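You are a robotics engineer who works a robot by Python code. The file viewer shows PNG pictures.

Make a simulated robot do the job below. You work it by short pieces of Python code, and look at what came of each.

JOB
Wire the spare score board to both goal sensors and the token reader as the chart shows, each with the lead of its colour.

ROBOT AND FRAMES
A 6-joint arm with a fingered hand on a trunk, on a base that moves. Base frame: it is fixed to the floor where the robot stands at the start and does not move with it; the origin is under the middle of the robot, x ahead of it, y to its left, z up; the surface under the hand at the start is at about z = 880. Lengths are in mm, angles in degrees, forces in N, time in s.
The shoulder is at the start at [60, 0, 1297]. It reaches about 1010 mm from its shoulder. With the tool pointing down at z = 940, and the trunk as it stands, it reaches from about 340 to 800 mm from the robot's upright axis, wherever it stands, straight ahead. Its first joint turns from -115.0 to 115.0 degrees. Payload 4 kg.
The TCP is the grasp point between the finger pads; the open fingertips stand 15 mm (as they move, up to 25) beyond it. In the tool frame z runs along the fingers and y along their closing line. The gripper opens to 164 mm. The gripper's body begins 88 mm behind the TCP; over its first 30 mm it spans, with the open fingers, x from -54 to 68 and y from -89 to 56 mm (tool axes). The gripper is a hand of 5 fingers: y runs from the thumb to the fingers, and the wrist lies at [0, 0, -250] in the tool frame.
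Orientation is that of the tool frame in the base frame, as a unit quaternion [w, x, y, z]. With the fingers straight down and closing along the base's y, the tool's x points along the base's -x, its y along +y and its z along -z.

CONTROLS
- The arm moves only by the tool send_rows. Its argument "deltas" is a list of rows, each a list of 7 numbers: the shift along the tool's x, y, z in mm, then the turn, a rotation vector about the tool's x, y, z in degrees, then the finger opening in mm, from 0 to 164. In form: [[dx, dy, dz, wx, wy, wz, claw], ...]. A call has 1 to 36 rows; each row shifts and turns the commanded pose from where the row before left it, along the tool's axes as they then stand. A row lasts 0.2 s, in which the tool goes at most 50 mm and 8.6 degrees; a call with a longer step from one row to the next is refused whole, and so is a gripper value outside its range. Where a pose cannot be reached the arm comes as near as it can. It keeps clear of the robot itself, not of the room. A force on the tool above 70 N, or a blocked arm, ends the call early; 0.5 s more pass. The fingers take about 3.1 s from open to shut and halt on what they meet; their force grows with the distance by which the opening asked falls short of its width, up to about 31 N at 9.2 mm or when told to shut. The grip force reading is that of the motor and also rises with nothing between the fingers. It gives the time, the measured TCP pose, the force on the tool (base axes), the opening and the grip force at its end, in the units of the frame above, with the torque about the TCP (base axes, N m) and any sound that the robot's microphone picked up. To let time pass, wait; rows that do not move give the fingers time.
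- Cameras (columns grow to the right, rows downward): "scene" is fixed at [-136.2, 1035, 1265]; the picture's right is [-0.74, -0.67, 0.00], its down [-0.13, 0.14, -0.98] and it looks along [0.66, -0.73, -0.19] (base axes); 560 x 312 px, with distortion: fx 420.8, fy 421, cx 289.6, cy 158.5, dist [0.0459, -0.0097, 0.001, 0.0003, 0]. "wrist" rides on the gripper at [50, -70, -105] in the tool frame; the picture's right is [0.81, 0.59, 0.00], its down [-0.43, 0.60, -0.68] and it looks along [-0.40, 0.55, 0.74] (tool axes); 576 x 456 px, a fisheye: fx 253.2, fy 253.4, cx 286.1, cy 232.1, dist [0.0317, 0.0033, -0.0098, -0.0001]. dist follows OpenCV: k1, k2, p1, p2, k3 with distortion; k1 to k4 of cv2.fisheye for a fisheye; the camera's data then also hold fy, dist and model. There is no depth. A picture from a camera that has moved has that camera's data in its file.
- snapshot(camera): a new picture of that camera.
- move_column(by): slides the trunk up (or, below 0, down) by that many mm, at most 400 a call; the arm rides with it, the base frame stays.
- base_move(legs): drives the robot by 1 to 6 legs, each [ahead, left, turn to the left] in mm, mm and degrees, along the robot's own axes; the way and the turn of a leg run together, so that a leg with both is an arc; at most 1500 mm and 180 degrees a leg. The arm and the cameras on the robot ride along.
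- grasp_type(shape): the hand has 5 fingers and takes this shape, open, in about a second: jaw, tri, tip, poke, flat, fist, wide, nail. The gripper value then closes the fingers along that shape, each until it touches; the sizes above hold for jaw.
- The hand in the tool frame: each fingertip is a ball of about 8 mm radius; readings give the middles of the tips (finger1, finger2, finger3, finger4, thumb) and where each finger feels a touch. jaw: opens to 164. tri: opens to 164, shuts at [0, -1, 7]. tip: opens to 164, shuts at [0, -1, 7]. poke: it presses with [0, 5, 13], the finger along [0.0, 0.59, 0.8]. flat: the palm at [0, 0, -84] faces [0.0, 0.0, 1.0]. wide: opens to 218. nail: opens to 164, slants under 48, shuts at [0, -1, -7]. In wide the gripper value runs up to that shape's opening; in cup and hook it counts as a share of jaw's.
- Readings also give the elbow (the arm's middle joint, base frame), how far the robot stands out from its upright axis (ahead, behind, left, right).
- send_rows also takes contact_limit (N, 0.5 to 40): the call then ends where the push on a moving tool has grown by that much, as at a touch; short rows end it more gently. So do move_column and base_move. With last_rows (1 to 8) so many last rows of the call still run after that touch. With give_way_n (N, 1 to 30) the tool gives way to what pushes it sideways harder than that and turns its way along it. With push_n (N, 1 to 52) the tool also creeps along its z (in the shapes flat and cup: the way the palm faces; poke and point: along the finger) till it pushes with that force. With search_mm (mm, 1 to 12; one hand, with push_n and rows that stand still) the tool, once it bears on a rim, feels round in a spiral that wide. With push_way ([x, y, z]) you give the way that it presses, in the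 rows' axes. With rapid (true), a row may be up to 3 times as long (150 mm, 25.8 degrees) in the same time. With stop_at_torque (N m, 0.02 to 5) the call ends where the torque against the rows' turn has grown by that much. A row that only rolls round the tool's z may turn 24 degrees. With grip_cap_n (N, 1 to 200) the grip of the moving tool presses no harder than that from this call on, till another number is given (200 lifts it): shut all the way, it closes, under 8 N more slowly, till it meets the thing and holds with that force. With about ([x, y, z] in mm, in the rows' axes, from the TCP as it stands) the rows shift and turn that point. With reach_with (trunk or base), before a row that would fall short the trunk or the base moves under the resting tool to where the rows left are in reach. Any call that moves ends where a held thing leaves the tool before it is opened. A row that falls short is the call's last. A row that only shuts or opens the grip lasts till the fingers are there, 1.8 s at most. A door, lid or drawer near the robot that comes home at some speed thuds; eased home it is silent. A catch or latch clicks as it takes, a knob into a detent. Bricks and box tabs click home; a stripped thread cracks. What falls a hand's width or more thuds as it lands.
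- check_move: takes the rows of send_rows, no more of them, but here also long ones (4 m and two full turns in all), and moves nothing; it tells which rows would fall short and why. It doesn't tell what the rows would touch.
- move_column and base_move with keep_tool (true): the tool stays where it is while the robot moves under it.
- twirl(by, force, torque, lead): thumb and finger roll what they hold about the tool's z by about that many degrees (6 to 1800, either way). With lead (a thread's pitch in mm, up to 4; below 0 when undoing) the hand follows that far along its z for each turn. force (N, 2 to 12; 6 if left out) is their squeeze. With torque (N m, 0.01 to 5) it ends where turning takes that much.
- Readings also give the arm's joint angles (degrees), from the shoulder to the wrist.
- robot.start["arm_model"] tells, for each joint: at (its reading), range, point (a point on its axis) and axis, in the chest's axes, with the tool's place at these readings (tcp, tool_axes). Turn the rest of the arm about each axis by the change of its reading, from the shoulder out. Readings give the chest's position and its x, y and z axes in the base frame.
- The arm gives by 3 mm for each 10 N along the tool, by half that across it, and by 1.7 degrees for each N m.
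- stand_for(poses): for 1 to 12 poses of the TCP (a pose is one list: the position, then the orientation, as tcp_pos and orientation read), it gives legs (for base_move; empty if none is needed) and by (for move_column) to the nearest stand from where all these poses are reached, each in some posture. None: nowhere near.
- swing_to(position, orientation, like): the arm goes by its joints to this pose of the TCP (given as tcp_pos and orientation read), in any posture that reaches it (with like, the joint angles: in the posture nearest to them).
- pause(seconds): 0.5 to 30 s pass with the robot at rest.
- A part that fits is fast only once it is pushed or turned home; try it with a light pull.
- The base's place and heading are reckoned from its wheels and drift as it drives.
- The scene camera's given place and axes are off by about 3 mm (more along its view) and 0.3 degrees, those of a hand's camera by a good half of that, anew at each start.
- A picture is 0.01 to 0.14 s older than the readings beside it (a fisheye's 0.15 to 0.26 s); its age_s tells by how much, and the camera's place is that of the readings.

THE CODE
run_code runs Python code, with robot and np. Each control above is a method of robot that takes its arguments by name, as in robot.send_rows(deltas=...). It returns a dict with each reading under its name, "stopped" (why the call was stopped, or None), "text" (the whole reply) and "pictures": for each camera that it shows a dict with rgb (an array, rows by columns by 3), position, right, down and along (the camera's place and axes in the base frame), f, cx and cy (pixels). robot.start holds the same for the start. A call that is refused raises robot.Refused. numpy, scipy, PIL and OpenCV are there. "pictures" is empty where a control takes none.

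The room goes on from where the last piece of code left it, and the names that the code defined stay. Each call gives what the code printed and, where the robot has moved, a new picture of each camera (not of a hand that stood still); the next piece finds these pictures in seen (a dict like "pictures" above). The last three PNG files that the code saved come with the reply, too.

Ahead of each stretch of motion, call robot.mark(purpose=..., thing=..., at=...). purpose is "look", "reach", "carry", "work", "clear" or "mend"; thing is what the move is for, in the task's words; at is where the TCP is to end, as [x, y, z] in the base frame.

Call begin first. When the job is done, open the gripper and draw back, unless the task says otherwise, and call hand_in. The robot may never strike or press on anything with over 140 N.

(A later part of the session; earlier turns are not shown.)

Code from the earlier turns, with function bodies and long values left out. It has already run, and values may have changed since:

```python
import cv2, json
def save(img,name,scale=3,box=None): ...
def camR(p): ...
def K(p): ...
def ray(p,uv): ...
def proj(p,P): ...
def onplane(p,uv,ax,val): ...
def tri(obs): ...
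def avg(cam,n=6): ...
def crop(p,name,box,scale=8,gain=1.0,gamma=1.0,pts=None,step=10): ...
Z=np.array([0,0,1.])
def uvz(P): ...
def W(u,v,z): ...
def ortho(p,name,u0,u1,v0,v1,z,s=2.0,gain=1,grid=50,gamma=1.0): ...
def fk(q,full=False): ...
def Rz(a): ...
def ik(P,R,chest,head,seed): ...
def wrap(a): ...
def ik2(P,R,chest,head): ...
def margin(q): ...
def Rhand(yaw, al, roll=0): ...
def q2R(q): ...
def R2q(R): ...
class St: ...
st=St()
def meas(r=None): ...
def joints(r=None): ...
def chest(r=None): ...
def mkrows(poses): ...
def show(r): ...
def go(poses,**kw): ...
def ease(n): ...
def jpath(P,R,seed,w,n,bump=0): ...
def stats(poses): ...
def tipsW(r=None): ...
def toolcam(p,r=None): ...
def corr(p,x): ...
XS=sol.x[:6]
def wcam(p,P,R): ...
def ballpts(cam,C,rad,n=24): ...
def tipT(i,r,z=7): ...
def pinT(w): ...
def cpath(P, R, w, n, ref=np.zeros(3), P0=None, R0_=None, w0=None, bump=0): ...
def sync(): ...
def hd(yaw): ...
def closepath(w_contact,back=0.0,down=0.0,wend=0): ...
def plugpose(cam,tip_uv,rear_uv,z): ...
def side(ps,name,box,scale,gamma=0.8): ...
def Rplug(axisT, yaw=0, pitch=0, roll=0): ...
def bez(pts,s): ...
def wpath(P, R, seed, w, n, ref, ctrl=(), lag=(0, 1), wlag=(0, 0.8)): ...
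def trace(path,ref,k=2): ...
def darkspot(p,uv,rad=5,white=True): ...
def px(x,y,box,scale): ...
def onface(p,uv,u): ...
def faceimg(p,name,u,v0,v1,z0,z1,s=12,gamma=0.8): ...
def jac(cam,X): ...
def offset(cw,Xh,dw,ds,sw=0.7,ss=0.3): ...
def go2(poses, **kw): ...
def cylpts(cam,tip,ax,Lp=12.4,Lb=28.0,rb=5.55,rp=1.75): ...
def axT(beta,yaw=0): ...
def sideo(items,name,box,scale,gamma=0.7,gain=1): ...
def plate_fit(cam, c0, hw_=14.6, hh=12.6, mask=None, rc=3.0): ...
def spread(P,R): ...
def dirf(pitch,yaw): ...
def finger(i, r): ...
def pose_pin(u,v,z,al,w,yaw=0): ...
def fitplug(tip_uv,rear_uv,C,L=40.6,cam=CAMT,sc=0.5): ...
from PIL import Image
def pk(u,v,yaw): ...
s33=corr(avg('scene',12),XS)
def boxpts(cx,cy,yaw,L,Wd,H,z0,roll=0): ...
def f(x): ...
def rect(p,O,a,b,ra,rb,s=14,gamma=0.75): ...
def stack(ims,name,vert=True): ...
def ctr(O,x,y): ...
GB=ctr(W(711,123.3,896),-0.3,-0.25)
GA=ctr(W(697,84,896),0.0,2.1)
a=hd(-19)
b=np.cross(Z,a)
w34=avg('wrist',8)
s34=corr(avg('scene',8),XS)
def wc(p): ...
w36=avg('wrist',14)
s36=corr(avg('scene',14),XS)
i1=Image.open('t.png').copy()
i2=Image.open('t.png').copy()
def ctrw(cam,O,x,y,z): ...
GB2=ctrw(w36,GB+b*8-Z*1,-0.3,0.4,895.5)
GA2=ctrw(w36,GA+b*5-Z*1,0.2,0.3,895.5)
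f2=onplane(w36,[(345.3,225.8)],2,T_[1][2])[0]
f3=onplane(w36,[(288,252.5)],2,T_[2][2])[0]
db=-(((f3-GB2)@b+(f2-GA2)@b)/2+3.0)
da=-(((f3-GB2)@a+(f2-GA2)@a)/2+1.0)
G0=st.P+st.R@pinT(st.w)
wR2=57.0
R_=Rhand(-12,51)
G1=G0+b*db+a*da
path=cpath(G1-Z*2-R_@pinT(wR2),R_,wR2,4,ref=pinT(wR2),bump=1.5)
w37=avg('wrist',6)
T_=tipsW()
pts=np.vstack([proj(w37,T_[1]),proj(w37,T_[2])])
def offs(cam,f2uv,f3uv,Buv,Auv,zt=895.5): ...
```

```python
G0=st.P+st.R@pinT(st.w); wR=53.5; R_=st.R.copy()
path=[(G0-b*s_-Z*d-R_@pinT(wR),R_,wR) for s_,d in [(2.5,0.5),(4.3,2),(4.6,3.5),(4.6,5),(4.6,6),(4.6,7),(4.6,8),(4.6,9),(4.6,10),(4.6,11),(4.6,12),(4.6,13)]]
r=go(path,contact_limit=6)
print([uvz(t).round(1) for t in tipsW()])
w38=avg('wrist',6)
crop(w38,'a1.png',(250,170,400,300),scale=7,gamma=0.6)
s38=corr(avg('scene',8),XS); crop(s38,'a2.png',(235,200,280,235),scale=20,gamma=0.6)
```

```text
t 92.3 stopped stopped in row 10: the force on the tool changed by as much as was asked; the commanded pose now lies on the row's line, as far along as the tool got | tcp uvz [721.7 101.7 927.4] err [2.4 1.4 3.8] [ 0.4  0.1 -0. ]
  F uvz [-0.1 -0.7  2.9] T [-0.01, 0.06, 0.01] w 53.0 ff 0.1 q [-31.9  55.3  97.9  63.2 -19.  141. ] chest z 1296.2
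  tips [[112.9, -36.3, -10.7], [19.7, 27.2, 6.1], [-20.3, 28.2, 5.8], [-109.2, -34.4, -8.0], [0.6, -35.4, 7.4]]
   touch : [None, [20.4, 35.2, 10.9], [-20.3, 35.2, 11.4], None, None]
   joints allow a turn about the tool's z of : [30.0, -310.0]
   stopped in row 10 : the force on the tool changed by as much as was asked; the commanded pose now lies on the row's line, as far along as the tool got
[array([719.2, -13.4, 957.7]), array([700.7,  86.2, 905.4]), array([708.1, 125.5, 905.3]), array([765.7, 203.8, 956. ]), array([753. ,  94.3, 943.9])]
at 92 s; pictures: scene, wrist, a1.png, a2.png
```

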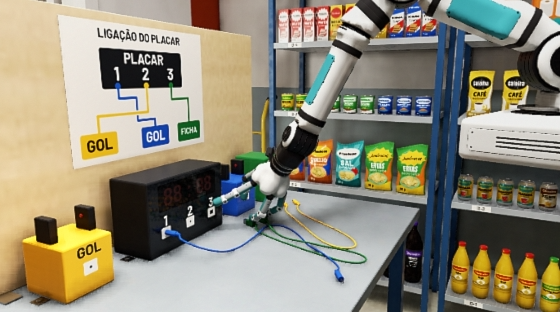

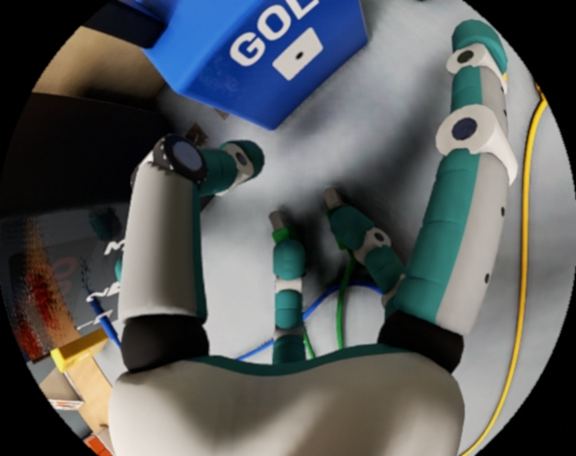

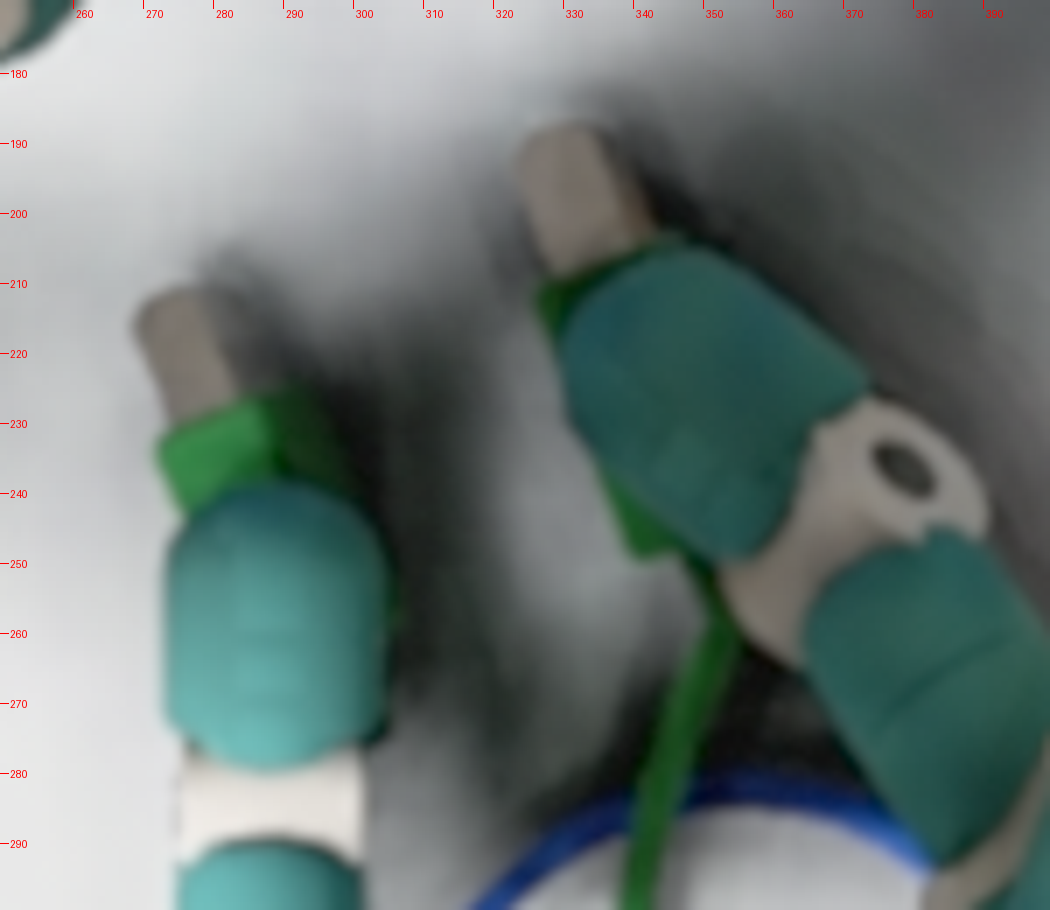

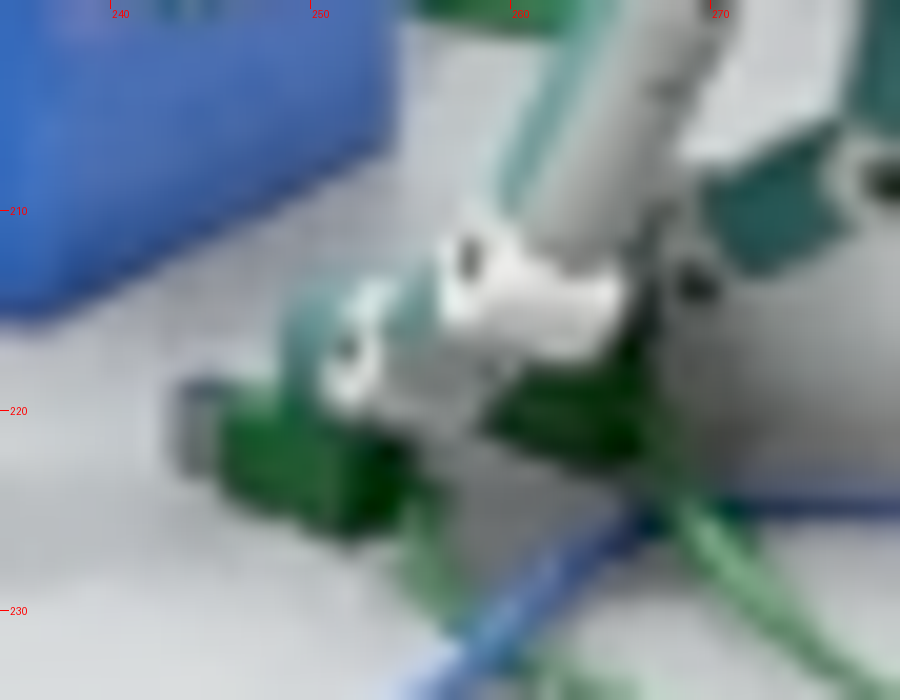

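```python
offs(w38,(344,225.5),(288.3,252),[(271.5,233.5),(288,226)],[(329.3,209),(341,205)],zt=896.5)
G0=st.P+st.R@pinT(wR); R_=st.R.copy()
robot.mark(purpose='mend',thing='green lead plugs, roll onto their broad side',at=[float(x) for x in st.P-b*22-Z*4])
path=[(G0-b*s_-Z*d-R_@pinT(wR),R_,wR) for s_,d in [(1.5,1.2),(4.5,2),(8,2.7),(11,3.3)]]
r=go(path)
print([uvz(t).round(1) for t in tipsW()])
w39=avg('wrist',6)
crop(w39,'a1.png',(250,170,400,300),scale=7,gamma=0.6)
s39=corr(avg('scene',8),XS); crop(s39,'a2.png',(235,200,280,235),scale=20,gamma=0.6)
```

```text
B front [724.8 121.9 896.5] A front [712.6  83.4 895. ] f3 lat,ax -4.3 -15.1 f2 -3.2 -11.9
t 93.6 stopped None | tcp uvz [717.8  89.4 925.2] err [-0.3 -1.9  1.1] [-0.1 -0.1 -0. ]
  F uvz [-0.5 -0.9  4.5] T [-0.16, 0.07, 0.02] w 52.5 ff 0.1 q [-30.8  55.   99.2  59.2 -19.1 144.1] chest z 1296.5
  tips [[112.9, -36.3, -10.7], [23.3, 27.3, 6.9], [-20.4, 28.8, 7.5], [-109.2, -34.4, -8.0], [0.6, -35.4, 7.4]]
   touch : [None, [18.8, 29.2, 15.8], [-26.6, 31.9, 11.9], None, None]
   joints allow a turn about the tool's z of : [30.0, -310.0]
[array([715.2, -25.7, 955.7]), array([696.5,  70.2, 902.5]), array([704.8, 113.2, 901.4]), array([761.8, 191.5, 953.7]), array([749.1,  82. , 941.7])]
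at 94 s; pictures: scene, wrist, a1.png, a2.png
```

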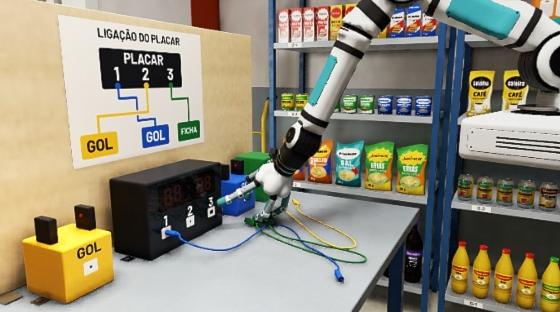

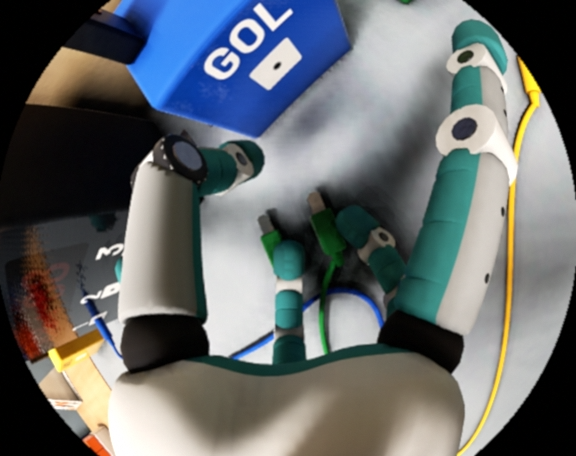

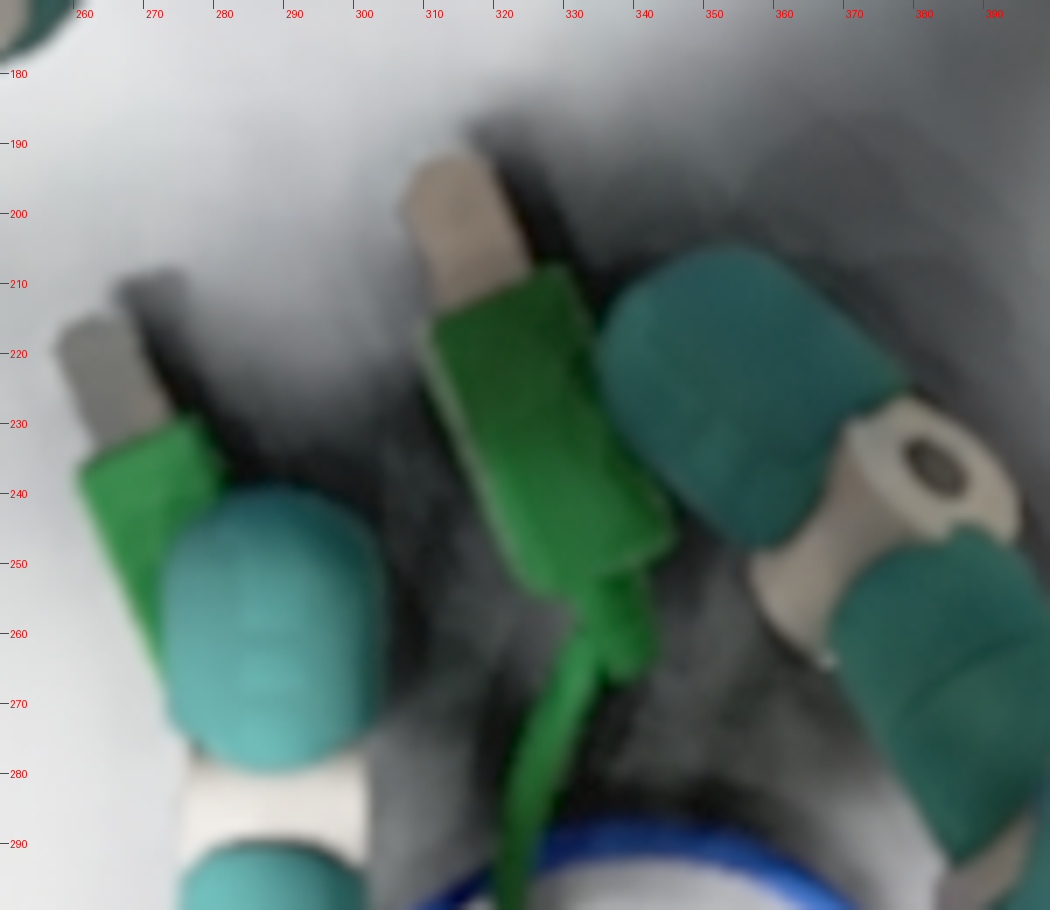

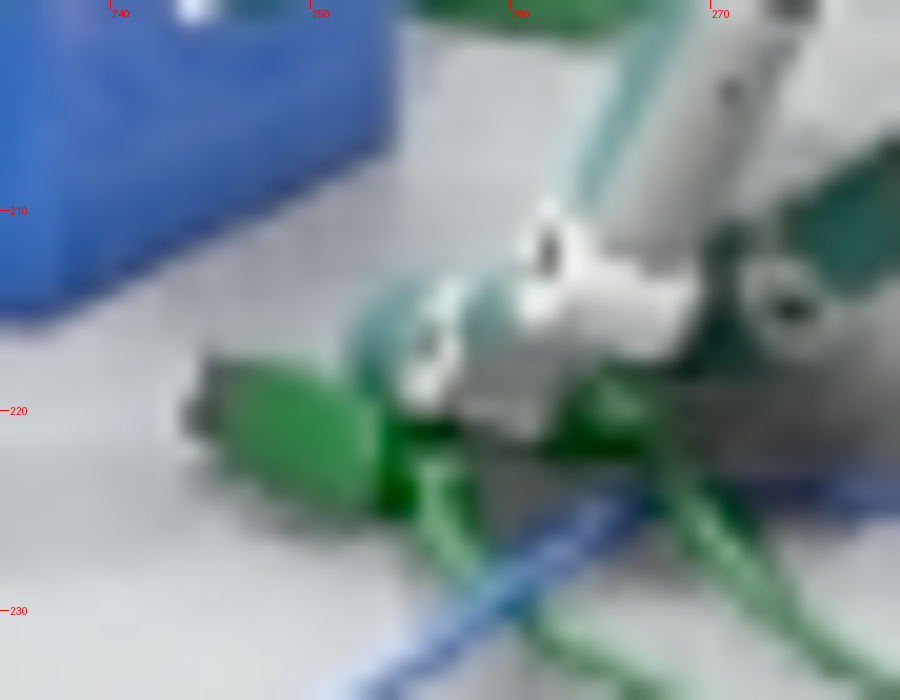

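```python
G0=st.P+st.R@pinT(wR); R_=st.R.copy()
path=[(G0-b*s_-Z*d-R_@pinT(wR),R_,wR) for s_,d in [(1,1.5),(2.5,3),(4.5,4.7),(6.5,6.3)]]
r=go(path)
print([uvz(t).round(1) for t in tipsW()])
w40=avg('wrist',6)
crop(w40,'a1.png',(230,170,380,300),scale=7,gamma=0.6)
s40=corr(avg('scene',8),XS); crop(s40,'a2.png',(235,200,280,235),scale=20,gamma=0.6)
```

```text
t 95.3 stopped None | tcp uvz [716.2  83.1 915.6] err [ 0.2 -2.1 -2.2] [ 0.1 -0.   0.1]
  F uvz [ 0.2 -0.6 -0.4] T [-0.02, 0.02, 0.03] w 53.2 ff 0.1 q [-30.2  55.8  99.4  55.5 -19.4 147.5] chest z 1295.8
  tips [[112.9, -36.3, -10.7], [19.9, 28.3, 6.1], [-20.5, 30.1, 6.9], [-109.2, -34.4, -8.0], [0.6, -35.4, 7.4]]
   joints allow a turn about the tool's z of : [20.0, -320.0]
[array([713.9, -32.1, 945.9]), array([694.4,  67.5, 892.9]), array([701.8, 107.3, 891.5]), array([760. , 185.2, 944.3]), array([747.6,  75.7, 932.1])]
at 95 s; pictures: scene, wrist, a1.png, a2.png
```

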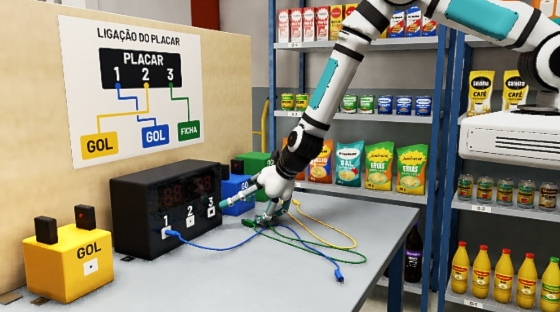

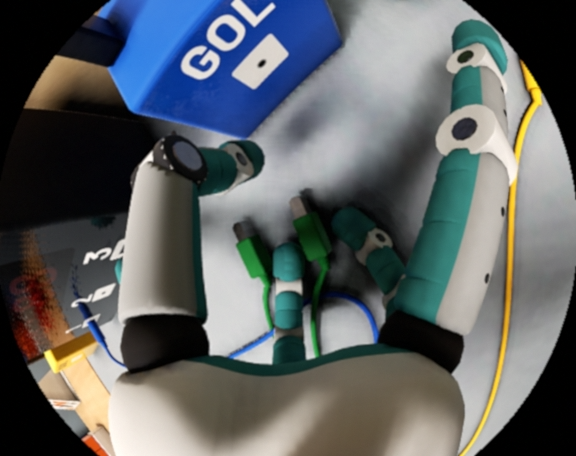

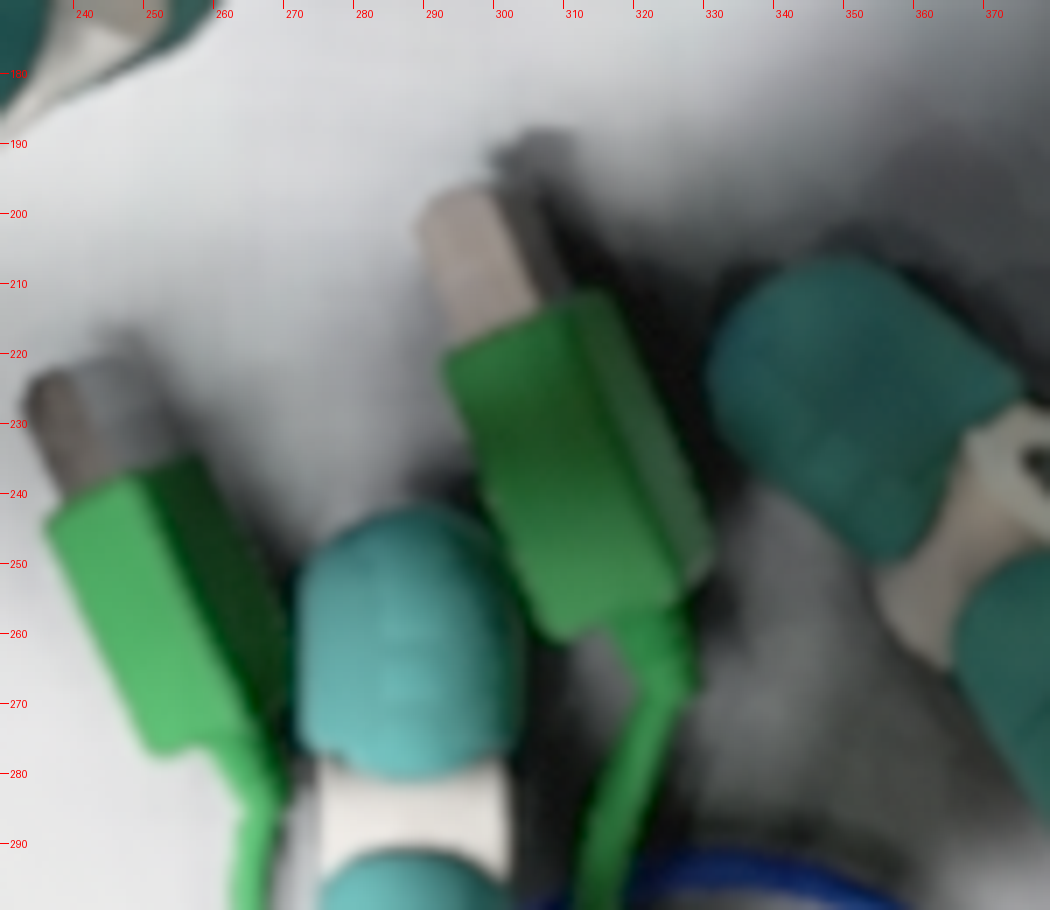

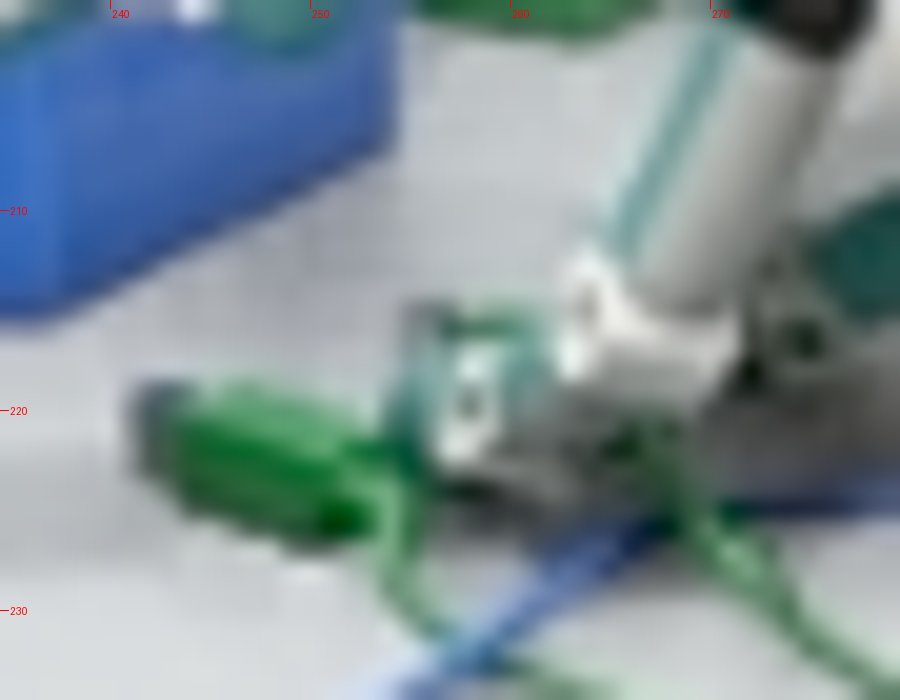

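```python
w40=avg('wrist',16)
Bq=onplane(w40,[(235.7,244.3),(249,237.5)],2,896); Aq=onplane(w40,[(292.3,220.8),(310.5,212.3)],2,896)
print(uvz(Bq[0]).round(1),uvz(Bq[1]).round(1),uvz(Aq[0]).round(1),uvz(Aq[1]).round(1))
Br=onplane(w40,[(251.5,278.5)],2,896)[0]; Ar=onplane(w40,[(308,262)],2,896)[0]
for f_,r_ in ((Bq[0],Br),(Aq[0],Ar)):
    d=uvz(f_-r_); print('yaw',np.degrees(np.arctan2(d[1],d[0])).round(1),np.linalg.norm(d).round(1), 'view',((f_-w40['position'])@b).round(),((f_-w40['position'])@a).round(),(f_-w40['position'])[2].round())
aB=hd(-17); bB=np.cross(Z,aB)
stack([rect(w40,Bq[1],aB,Z,(-40,22),(-24,16),s=14,gamma=0.7),rect(w40,Bq.mean(0),aB,bB,(-40,22),(-20,10),s=14,gamma=0.7)],'a1.png')
crop(w40,'a2.png',(225,180,335,290),scale=9,gamma=0.6)
```

```text
[729.2 132.8 896. ] [726.1 121.  896. ] [715.1  89.6 896. ] [711.6  77.2 896. ]
yaw -14.8 26.1 view 103.0 2.0 -144.0
yaw -18.9 27.1 view 57.0 3.0 -144.0
at 95 s; pictures: a1.png, a2.png
```

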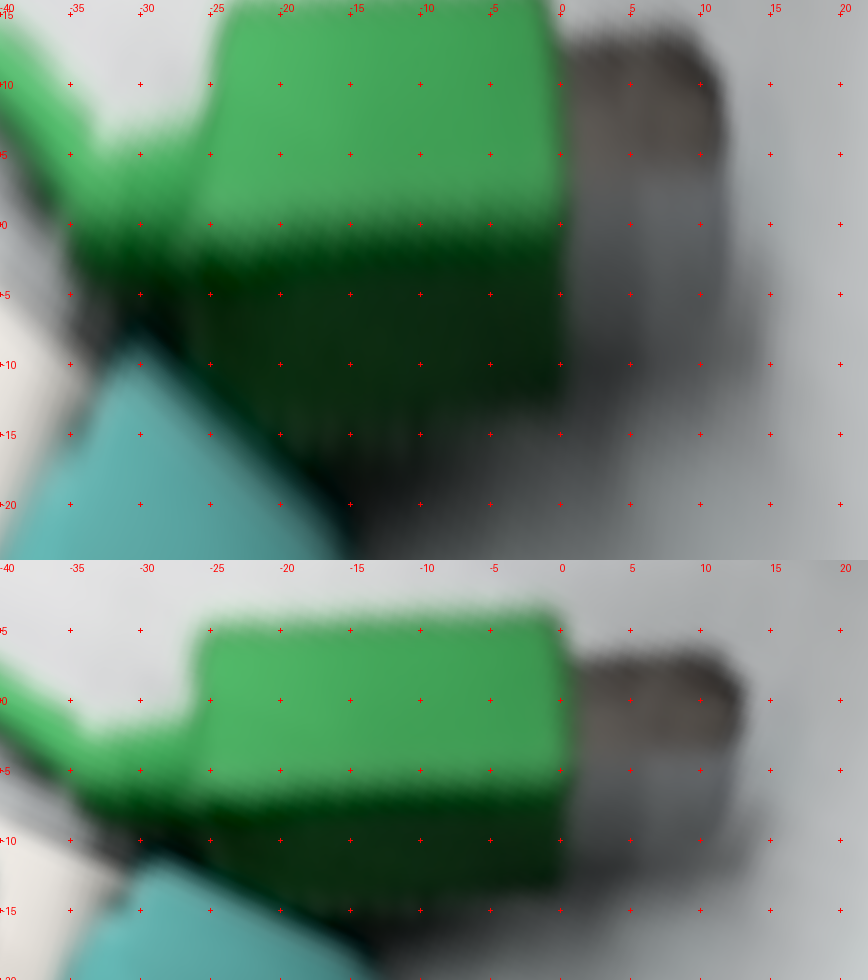

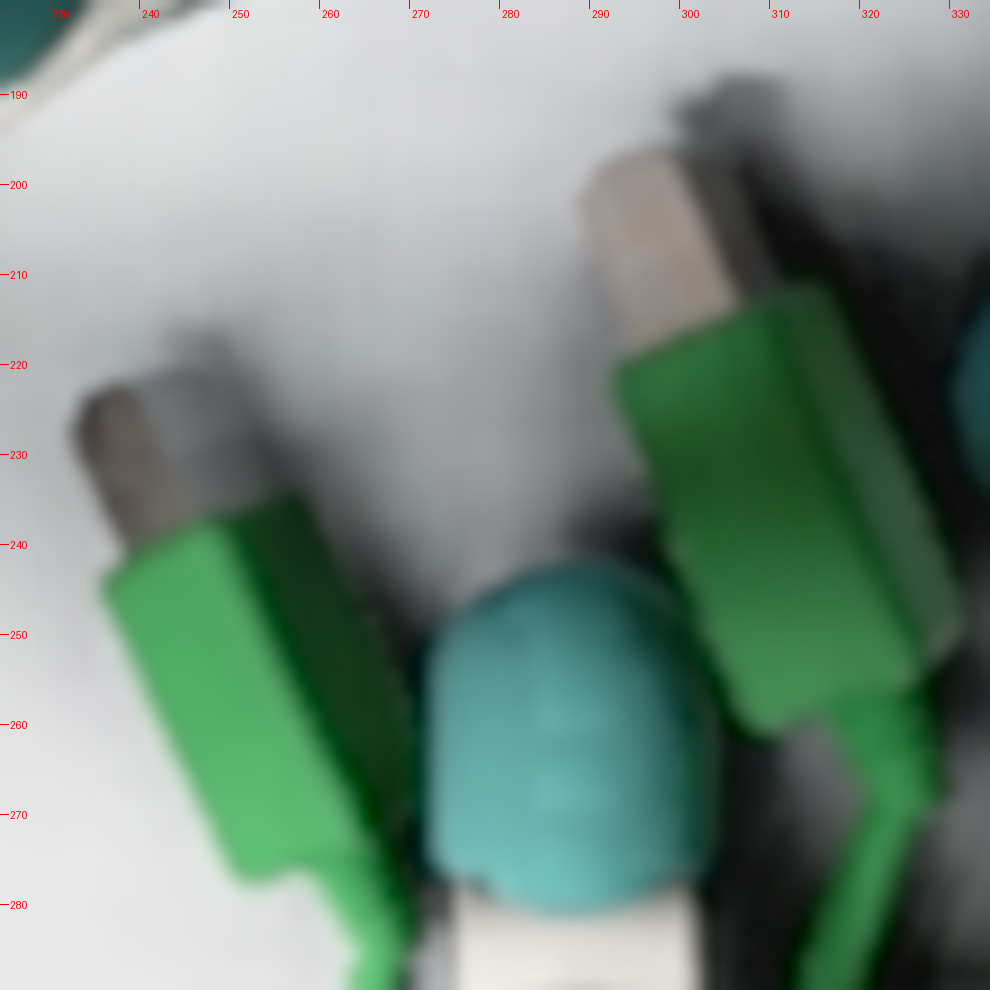

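```python
T_=tipsW(); f3=onplane(w40,[(288.3,254.5)],2,T_[2][2])[0]; f2=onplane(w40,[(345,226.5)],2,T_[1][2])[0]
Aq=onplane(w40,[(292.3,220.8),(310.5,212.3)],2,894.5); Bq=onplane(w40,[(235.7,244.3),(249,237.5)],2,894.5)
print('f3 to gA left face',((f3-Aq[0])@b).round(1),'ax from front',((f3-Aq[0])@a).round(1),'f2 to gA right face',((f2-Aq[1])@b).round(1),((f2-Aq[1])@a).round(1))
print('f3 to gB right face',((f3-Bq[1])@b).round(1),((f3-Bq[1])@a).round(1), T_[2][2])
```

```text
f3 to gA left face 12.2 ax from front -19.3 f2 to gA right face -16.3 -15.0
f3 to gB right face -21.4 -19.5 891.4759454678115
at 95 s; pictures: none, as the robot has not moved
```

```python
G0=st.P+st.R@pinT(wR); R_=st.R.copy()
path=[(G0-b*s_+a*f_+Z*d-R_@pinT(wR),R_,wR) for s_,f_,d in [(1.5,2.5,1),(4.3,4,2),(6.6,4,5),(9.4,4,8),(13.3,4,10.6),(17.7,4,12.6),(23,4,13.3)]]
robot.mark(purpose='mend',thing='green lead plug, tip it onto its broad side',at=[float(x) for x in path[-1][0]])
r=go(path)
print([uvz(t).round(1) for t in tipsW()])
w41=avg('wrist',8)
crop(w41,'a1.png',(210,170,360,300),scale=7,gamma=0.6)
s41=corr(avg('scene',8),XS); crop(s41,'a2.png',(235,200,280,235),scale=20,gamma=0.6)
```

```text
t 97.1 stopped None | tcp uvz [712.1  60.  930.8] err [-0.2 -2.1 -0.3] [0.2 0.  0.1]
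  F uvz [0.3 0.  0.2] T [-0.01, 0.03, -0.01] w 52.6 ff 0.1 q [-27.8  53.1 102.2  51.1 -18.7 149.8] chest z 1295.9
  tips [[112.9, -36.3, -10.7], [19.9, 28.3, 6.1], [-20.5, 27.3, 6.3], [-109.2, -34.4, -8.0], [0.6, -35.4, 7.4]]
   joints allow a turn about the tool's z of : [20.0, -320.0]
[array([709.7, -55.2, 960.8]), array([690.2,  44.5, 908.1]), array([699.5,  83.9, 909. ]), array([756. , 162.1, 959.7]), array([743.5,  52.6, 947.3])]
at 97 s; pictures: scene, wrist, a1.png, a2.png
```

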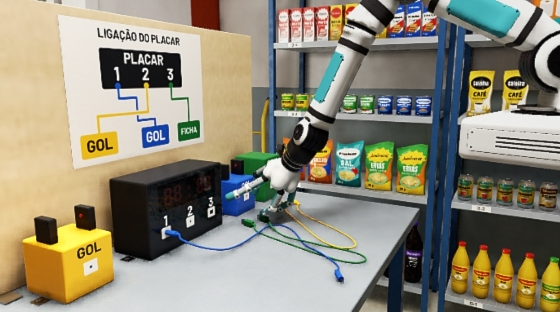

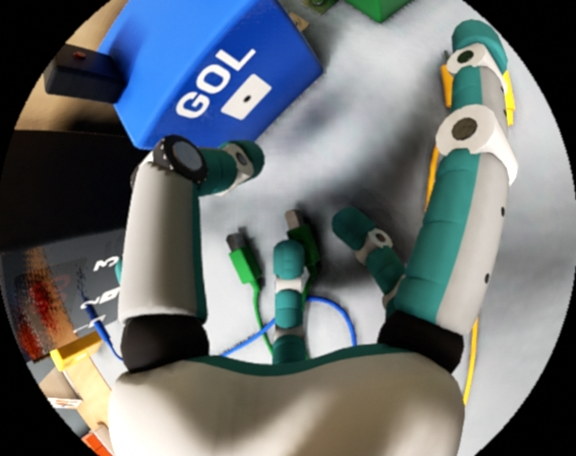

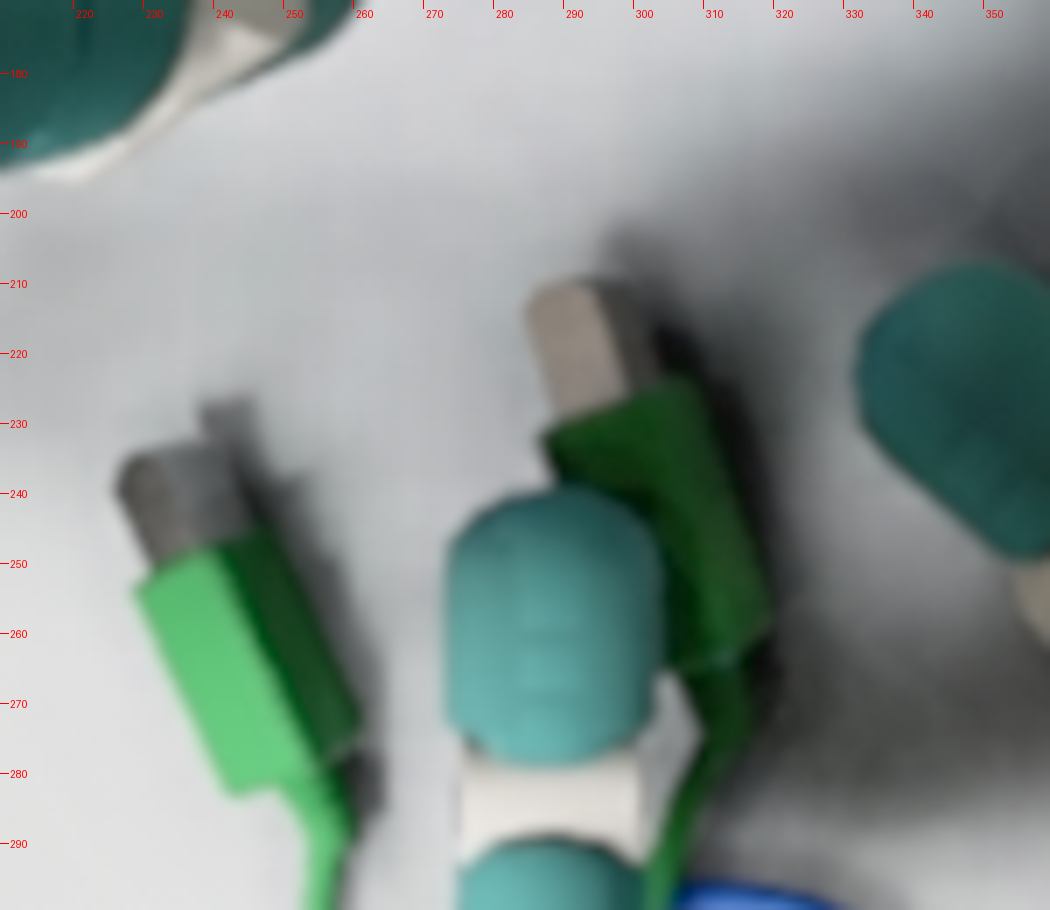

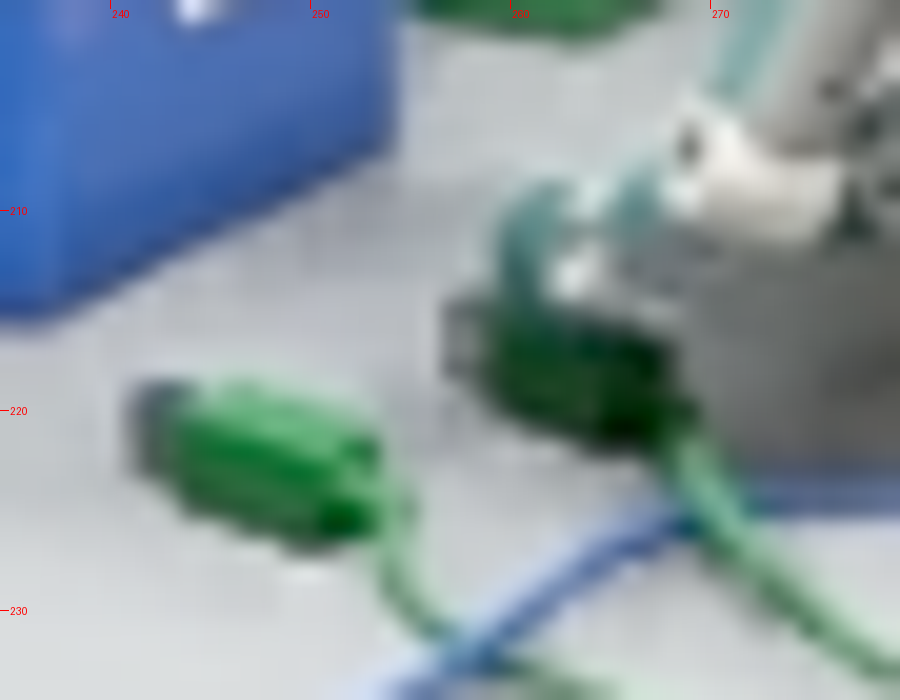

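```python
w41=avg('wrist',24)
Bq=onplane(w41,[(228.5,254),(239,248),(242.5,283.5)],2,895); print([uvz(x).round(1) for x in Bq])
d=uvz(Bq[0]-Bq[2]); yB_=np.degrees(np.arctan2(d[1],d[0])); aB=hd(yB_); bB=np.cross(Z,aB)
O=Bq[0]-bB*6.4-Z*7; vw=O-w41['position']; vp=vw-aB*(vw@aB); vp/=np.linalg.norm(vp); e2=np.cross(vp,aB); e2*=np.sign(e2[2])
print(yB_,'view from vertical',np.degrees(np.arccos(-vp[2])), vw@aB, np.linalg.norm(vw))
i1=rect(w41,O,aB,e2,(-40,20),(-18,14),s=16,gamma=0.8)
# profiles
def prof(p,O,a_,e,x0,x1):
    ee=np.arange(14,-18,-0.5); xs=np.linspace(x0,x1,9)
    P=O+xs[None,:,None]*a_+ee[:,None,None]*e
    q=proj(p,P.reshape(-1,3)).reshape(len(ee),len(xs),2).astype(np.float32)
    return ee,cv2.remap(np.asarray(p['rgb'],np.float32),q[...,0],q[...,1],cv2.INTER_CUBIC).mean(1)
import matplotlib; matplotlib.use('Agg'); import matplotlib.pyplot as plt
fig,axs=plt.subplots(3,1,figsize=(10,9))
for ax_,(x0,x1) in zip(axs,[(-15,-5),(2,5),(7,10)]):
    ee,pr=prof(w41,O,aB,e2,x0,x1)
    for k_,c_ in enumerate('rgb'): ax_.plot(ee,pr[:,k_],c_)
    ax_.grid(); ax_.set_xticks(range(-18,15,2))
fig.savefig('a2.png'); i1.save('a1.png')
```

```text
[array([729.1, 131.9, 895. ]), array([726.7, 120.4, 895. ]), array([704.1, 138.2, 895. ])]
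-14.19041788848457 view from vertical 35.26077800748588 7.9684077524597345 204.5560708453564
Traceback (most recent call last):
  File "code88", line 13, in <module>
    import matplotlib; matplotlib.use('Agg'); import matplotlib.pyplot as plt
    ^^^^^^^^^^^^^^^^^
ModuleNotFoundError: No module named 'matplotlib'
at 97 s; pictures: none, as the robot has not moved
```

```python
i1.save('a1.png')
prs=[prof(w41,O,aB,e2,x0,x1) for x0,x1 in [(-15,-5),(2,5),(7,10)]]
for i,e_ in enumerate(prs[0][0]):
    if i%2==0: print('%5.1f'%e_,*[str(p_[1][i].round().astype(int)) for p_ in prs])
```

```text
14.0 [208 209 210] [202 204 204] [199 200 201]
 13.0 [207 207 209] [201 202 202] [197 198 199]
 12.0 [206 207 208] [198 199 201] [194 195 197]
 11.0 [196 209 199] [196 197 199] [192 193 194]
 10.0 [154 197 162] [195 197 198] [191 193 193]
  9.0 [ 89 172 104] [195 197 197] [193 195 195]
  8.0 [ 56 166  78] [188 191 190] [189 191 192]
  7.0 [ 52 170  76] [146 149 147] [143 145 144]
  6.0 [ 52 170  76] [73 76 72] [69 70 68]
  5.0 [ 52 170  75] [47 49 44] [42 42 39]
  4.0 [ 51 169  75] [54 56 50] [46 45 42]
  3.0 [ 51 168  75] [58 60 53] [48 47 44]
  2.0 [ 52 168  76] [61 63 57] [50 49 46]
  1.0 [ 53 162  75] [64 66 61] [53 53 51]
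  0.0 [ 42 134  60] [55 58 55] [59 60 60]
 -1.0 [18 83 31] [46 50 48] [58 61 62]
 -2.0 [ 1 40  8] [42 45 44] [54 57 58]
 -3.0 [ 2 28  6] [36 40 39] [49 52 53]
 -4.0 [ 5 28  8] [32 36 34] [45 48 48]
 -5.0 [ 5 27  8] [29 32 30] [42 44 45]
 -6.0 [ 5 27  8] [21 24 23] [37 39 39]
 -7.0 [ 4 23  7] [11 13 12] [29 31 31]
 -8.0 [ 6 20  9] [10 11 11] [27 29 29]
 -9.0 [18 27 21] [17 19 18] [35 37 37]
-10.0 [30 34 32] [25 28 27] [48 51 52]
-11.0 [38 41 41] [37 40 40] [71 75 76]
-12.0 [51 55 55] [52 56 56] [ 98 104 104]
-13.0 [73 78 78] [68 72 72] [116 123 123]
-14.0 [100 105 105] [85 90 90] [125 132 133]
-15.0 [121 127 128] [102 107 108] [131 138 139]
-16.0 [135 141 142] [116 121 122] [138 144 145]
-17.0 [142 148 149] [126 132 132] [143 148 150]
at 97 s; pictures: a1.png
```

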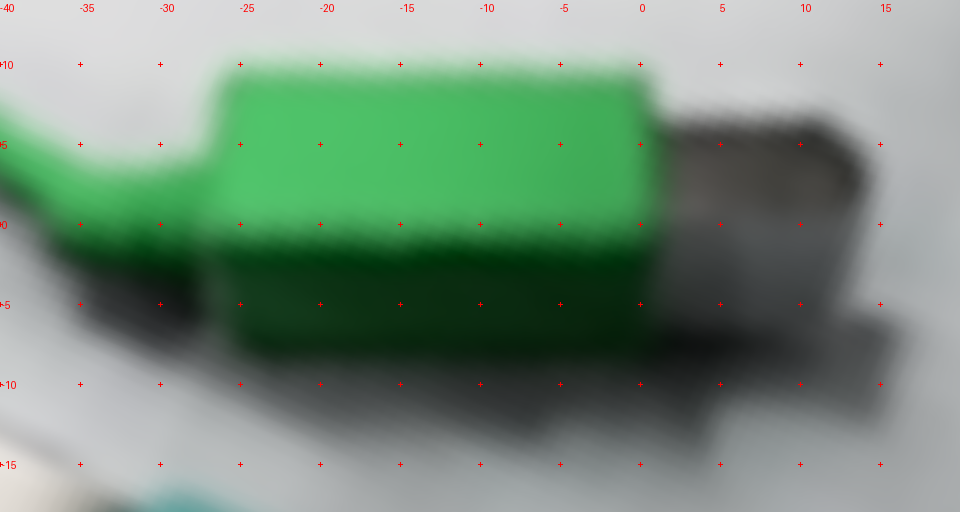

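```python
ims=[]
for s_ in (s38,s39,s40):
    crop(s_,'t.png',(235,205,375,275),scale=7,gamma=0.8); ims.append(Image.open('t.png').copy())
d_=dict(s39); d_['rgb']=np.clip(128+3*(s39['rgb']-s38['rgb']),0,255); crop(d_,'t.png',(235,205,375,275),scale=7); 
stack([ims[1],Image.open('t.png').copy()],'a1.png')
d_=dict(s41); d_['rgb']=np.clip(128+3*(s41['rgb']-s33['rgb']),0,255); crop(d_,'a2.png',(235,205,375,275),scale=7)
```

```text
at 97 s; pictures: t.png, a1.png, a2.png
```

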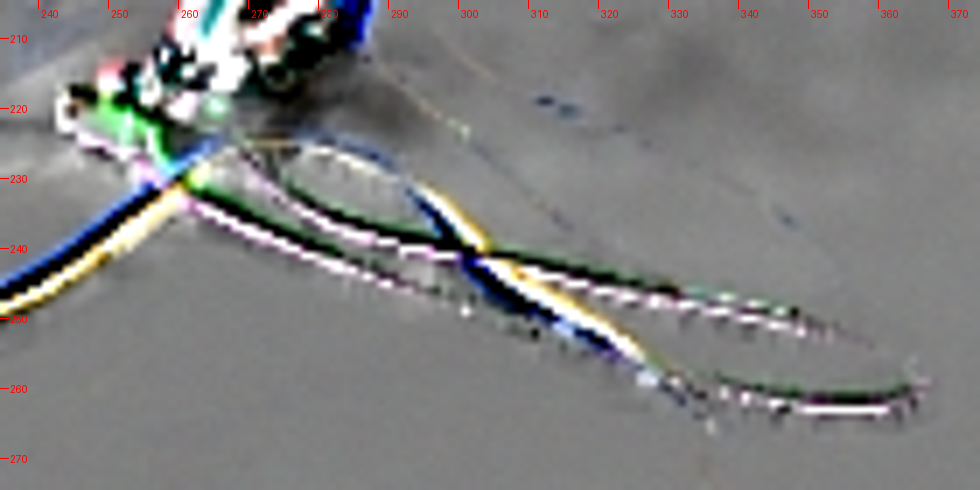

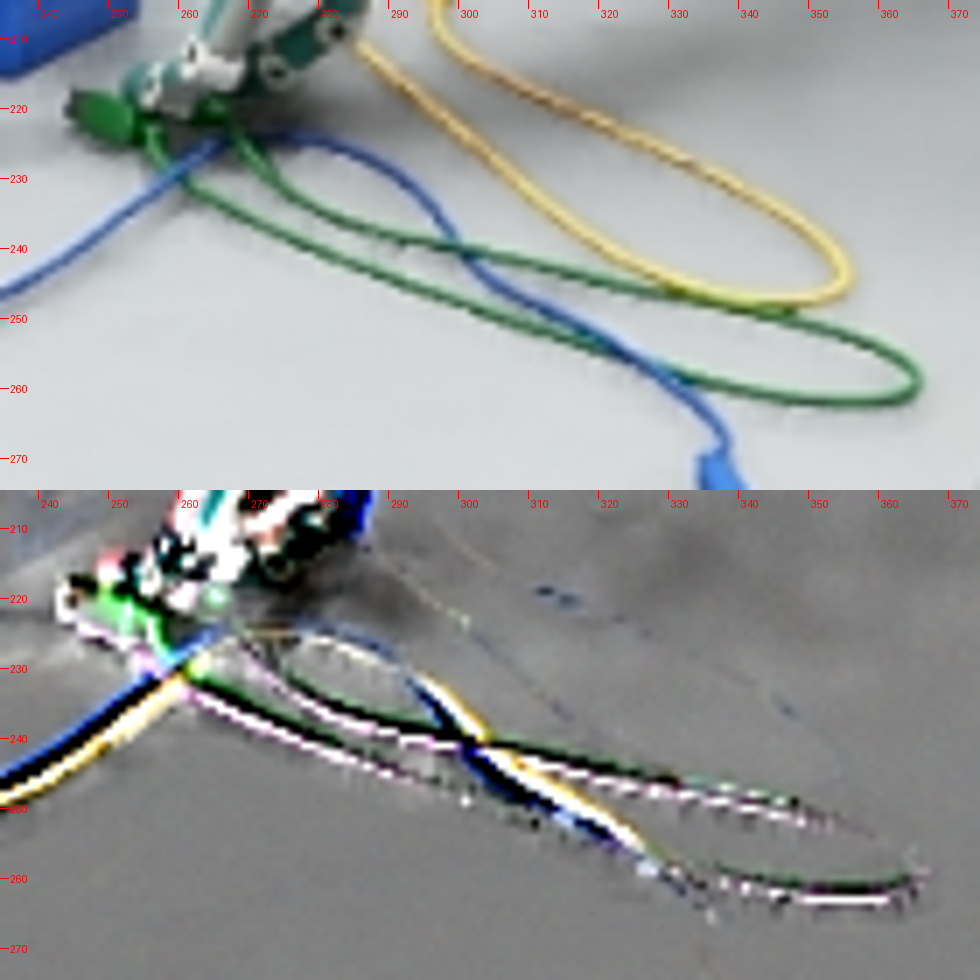

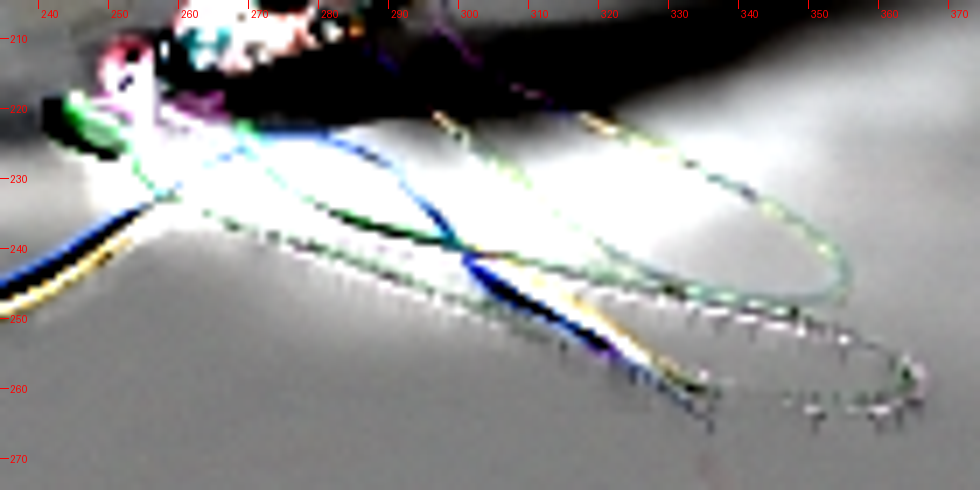

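```python
T_=tipsW(); f3=onplane(w41,[(288,252.5)],2,T_[2][2])[0]
Aq=onplane(w41,[(286.5,232),(303,224.5)],2,895.5); la=(f3-Aq[0])@b; ax_=(f3-Aq[0])@a
print('f3 to gA left face',la.round(1),'ax',ax_.round(1),T_[2][2])
G0=st.P+st.R@pinT(wR); R_=st.R.copy(); da=-13.5-ax_; dz=T_[2][2]-890.5
L=11.0-la
path=[(G0+b*s_+a*da*f_-Z*d-R_@pinT(wR),R_,wR) for s_,f_,d in [(L*0.35,0.3,0),(L+3,0.7,0.5),(L+8,1,dz*0.3),(L+7,1,dz*0.7),(L+3.5,1,dz*0.95),(L,1,dz)]]
robot.mark(purpose='mend',thing='green lead plug, tip it onto its broad side',at=[float(x) for x in path[-1][0]])
r=go(path)
print([uvz(t).round(1) for t in tipsW()])
w42=avg('wrist',8)
crop(w42,'a1.png',(230,170,380,300),scale=7,gamma=0.6)
s42=corr(avg('scene',8),XS); crop(s42,'a2.png',(235,200,280,235),scale=20,gamma=0.6)
```

```text
f3 to gA left face -1.8 ax -12.4 908.9542368672435
t 98.8 stopped None | tcp uvz [714.8  72.5 911.2] err [-0.6 -2.1 -1.4] [ 0.   0.  -0.1]
  F uvz [ 0.5 -0.   0.4] T [0.01, 0.02, -0.03] w 52.5 ff 0.0 q [-29.   56.2  99.8  51.7 -19.5 150.4] chest z 1295.9
  tips [[112.9, -36.3, -10.7], [19.7, 28.3, 5.8], [-20.5, 27.3, 6.3], [-109.2, -34.4, -8.0], [0.6, -35.4, 7.4]]
   touch : [None, [19.9, 35.9, 11.0], [-18.5, 35.1, 10.9], None, None]
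   joints allow a turn about the tool's z of : [20.0, -320.0]
[array([712.2, -42.7, 941.5]), array([692.7,  57.2, 888.8]), array([702.2,  96.3, 889.3]), array([758.9, 174.5, 939.8]), array([746.1,  65. , 927.6])]
at 99 s; pictures: scene, wrist, a1.png, a2.png
```

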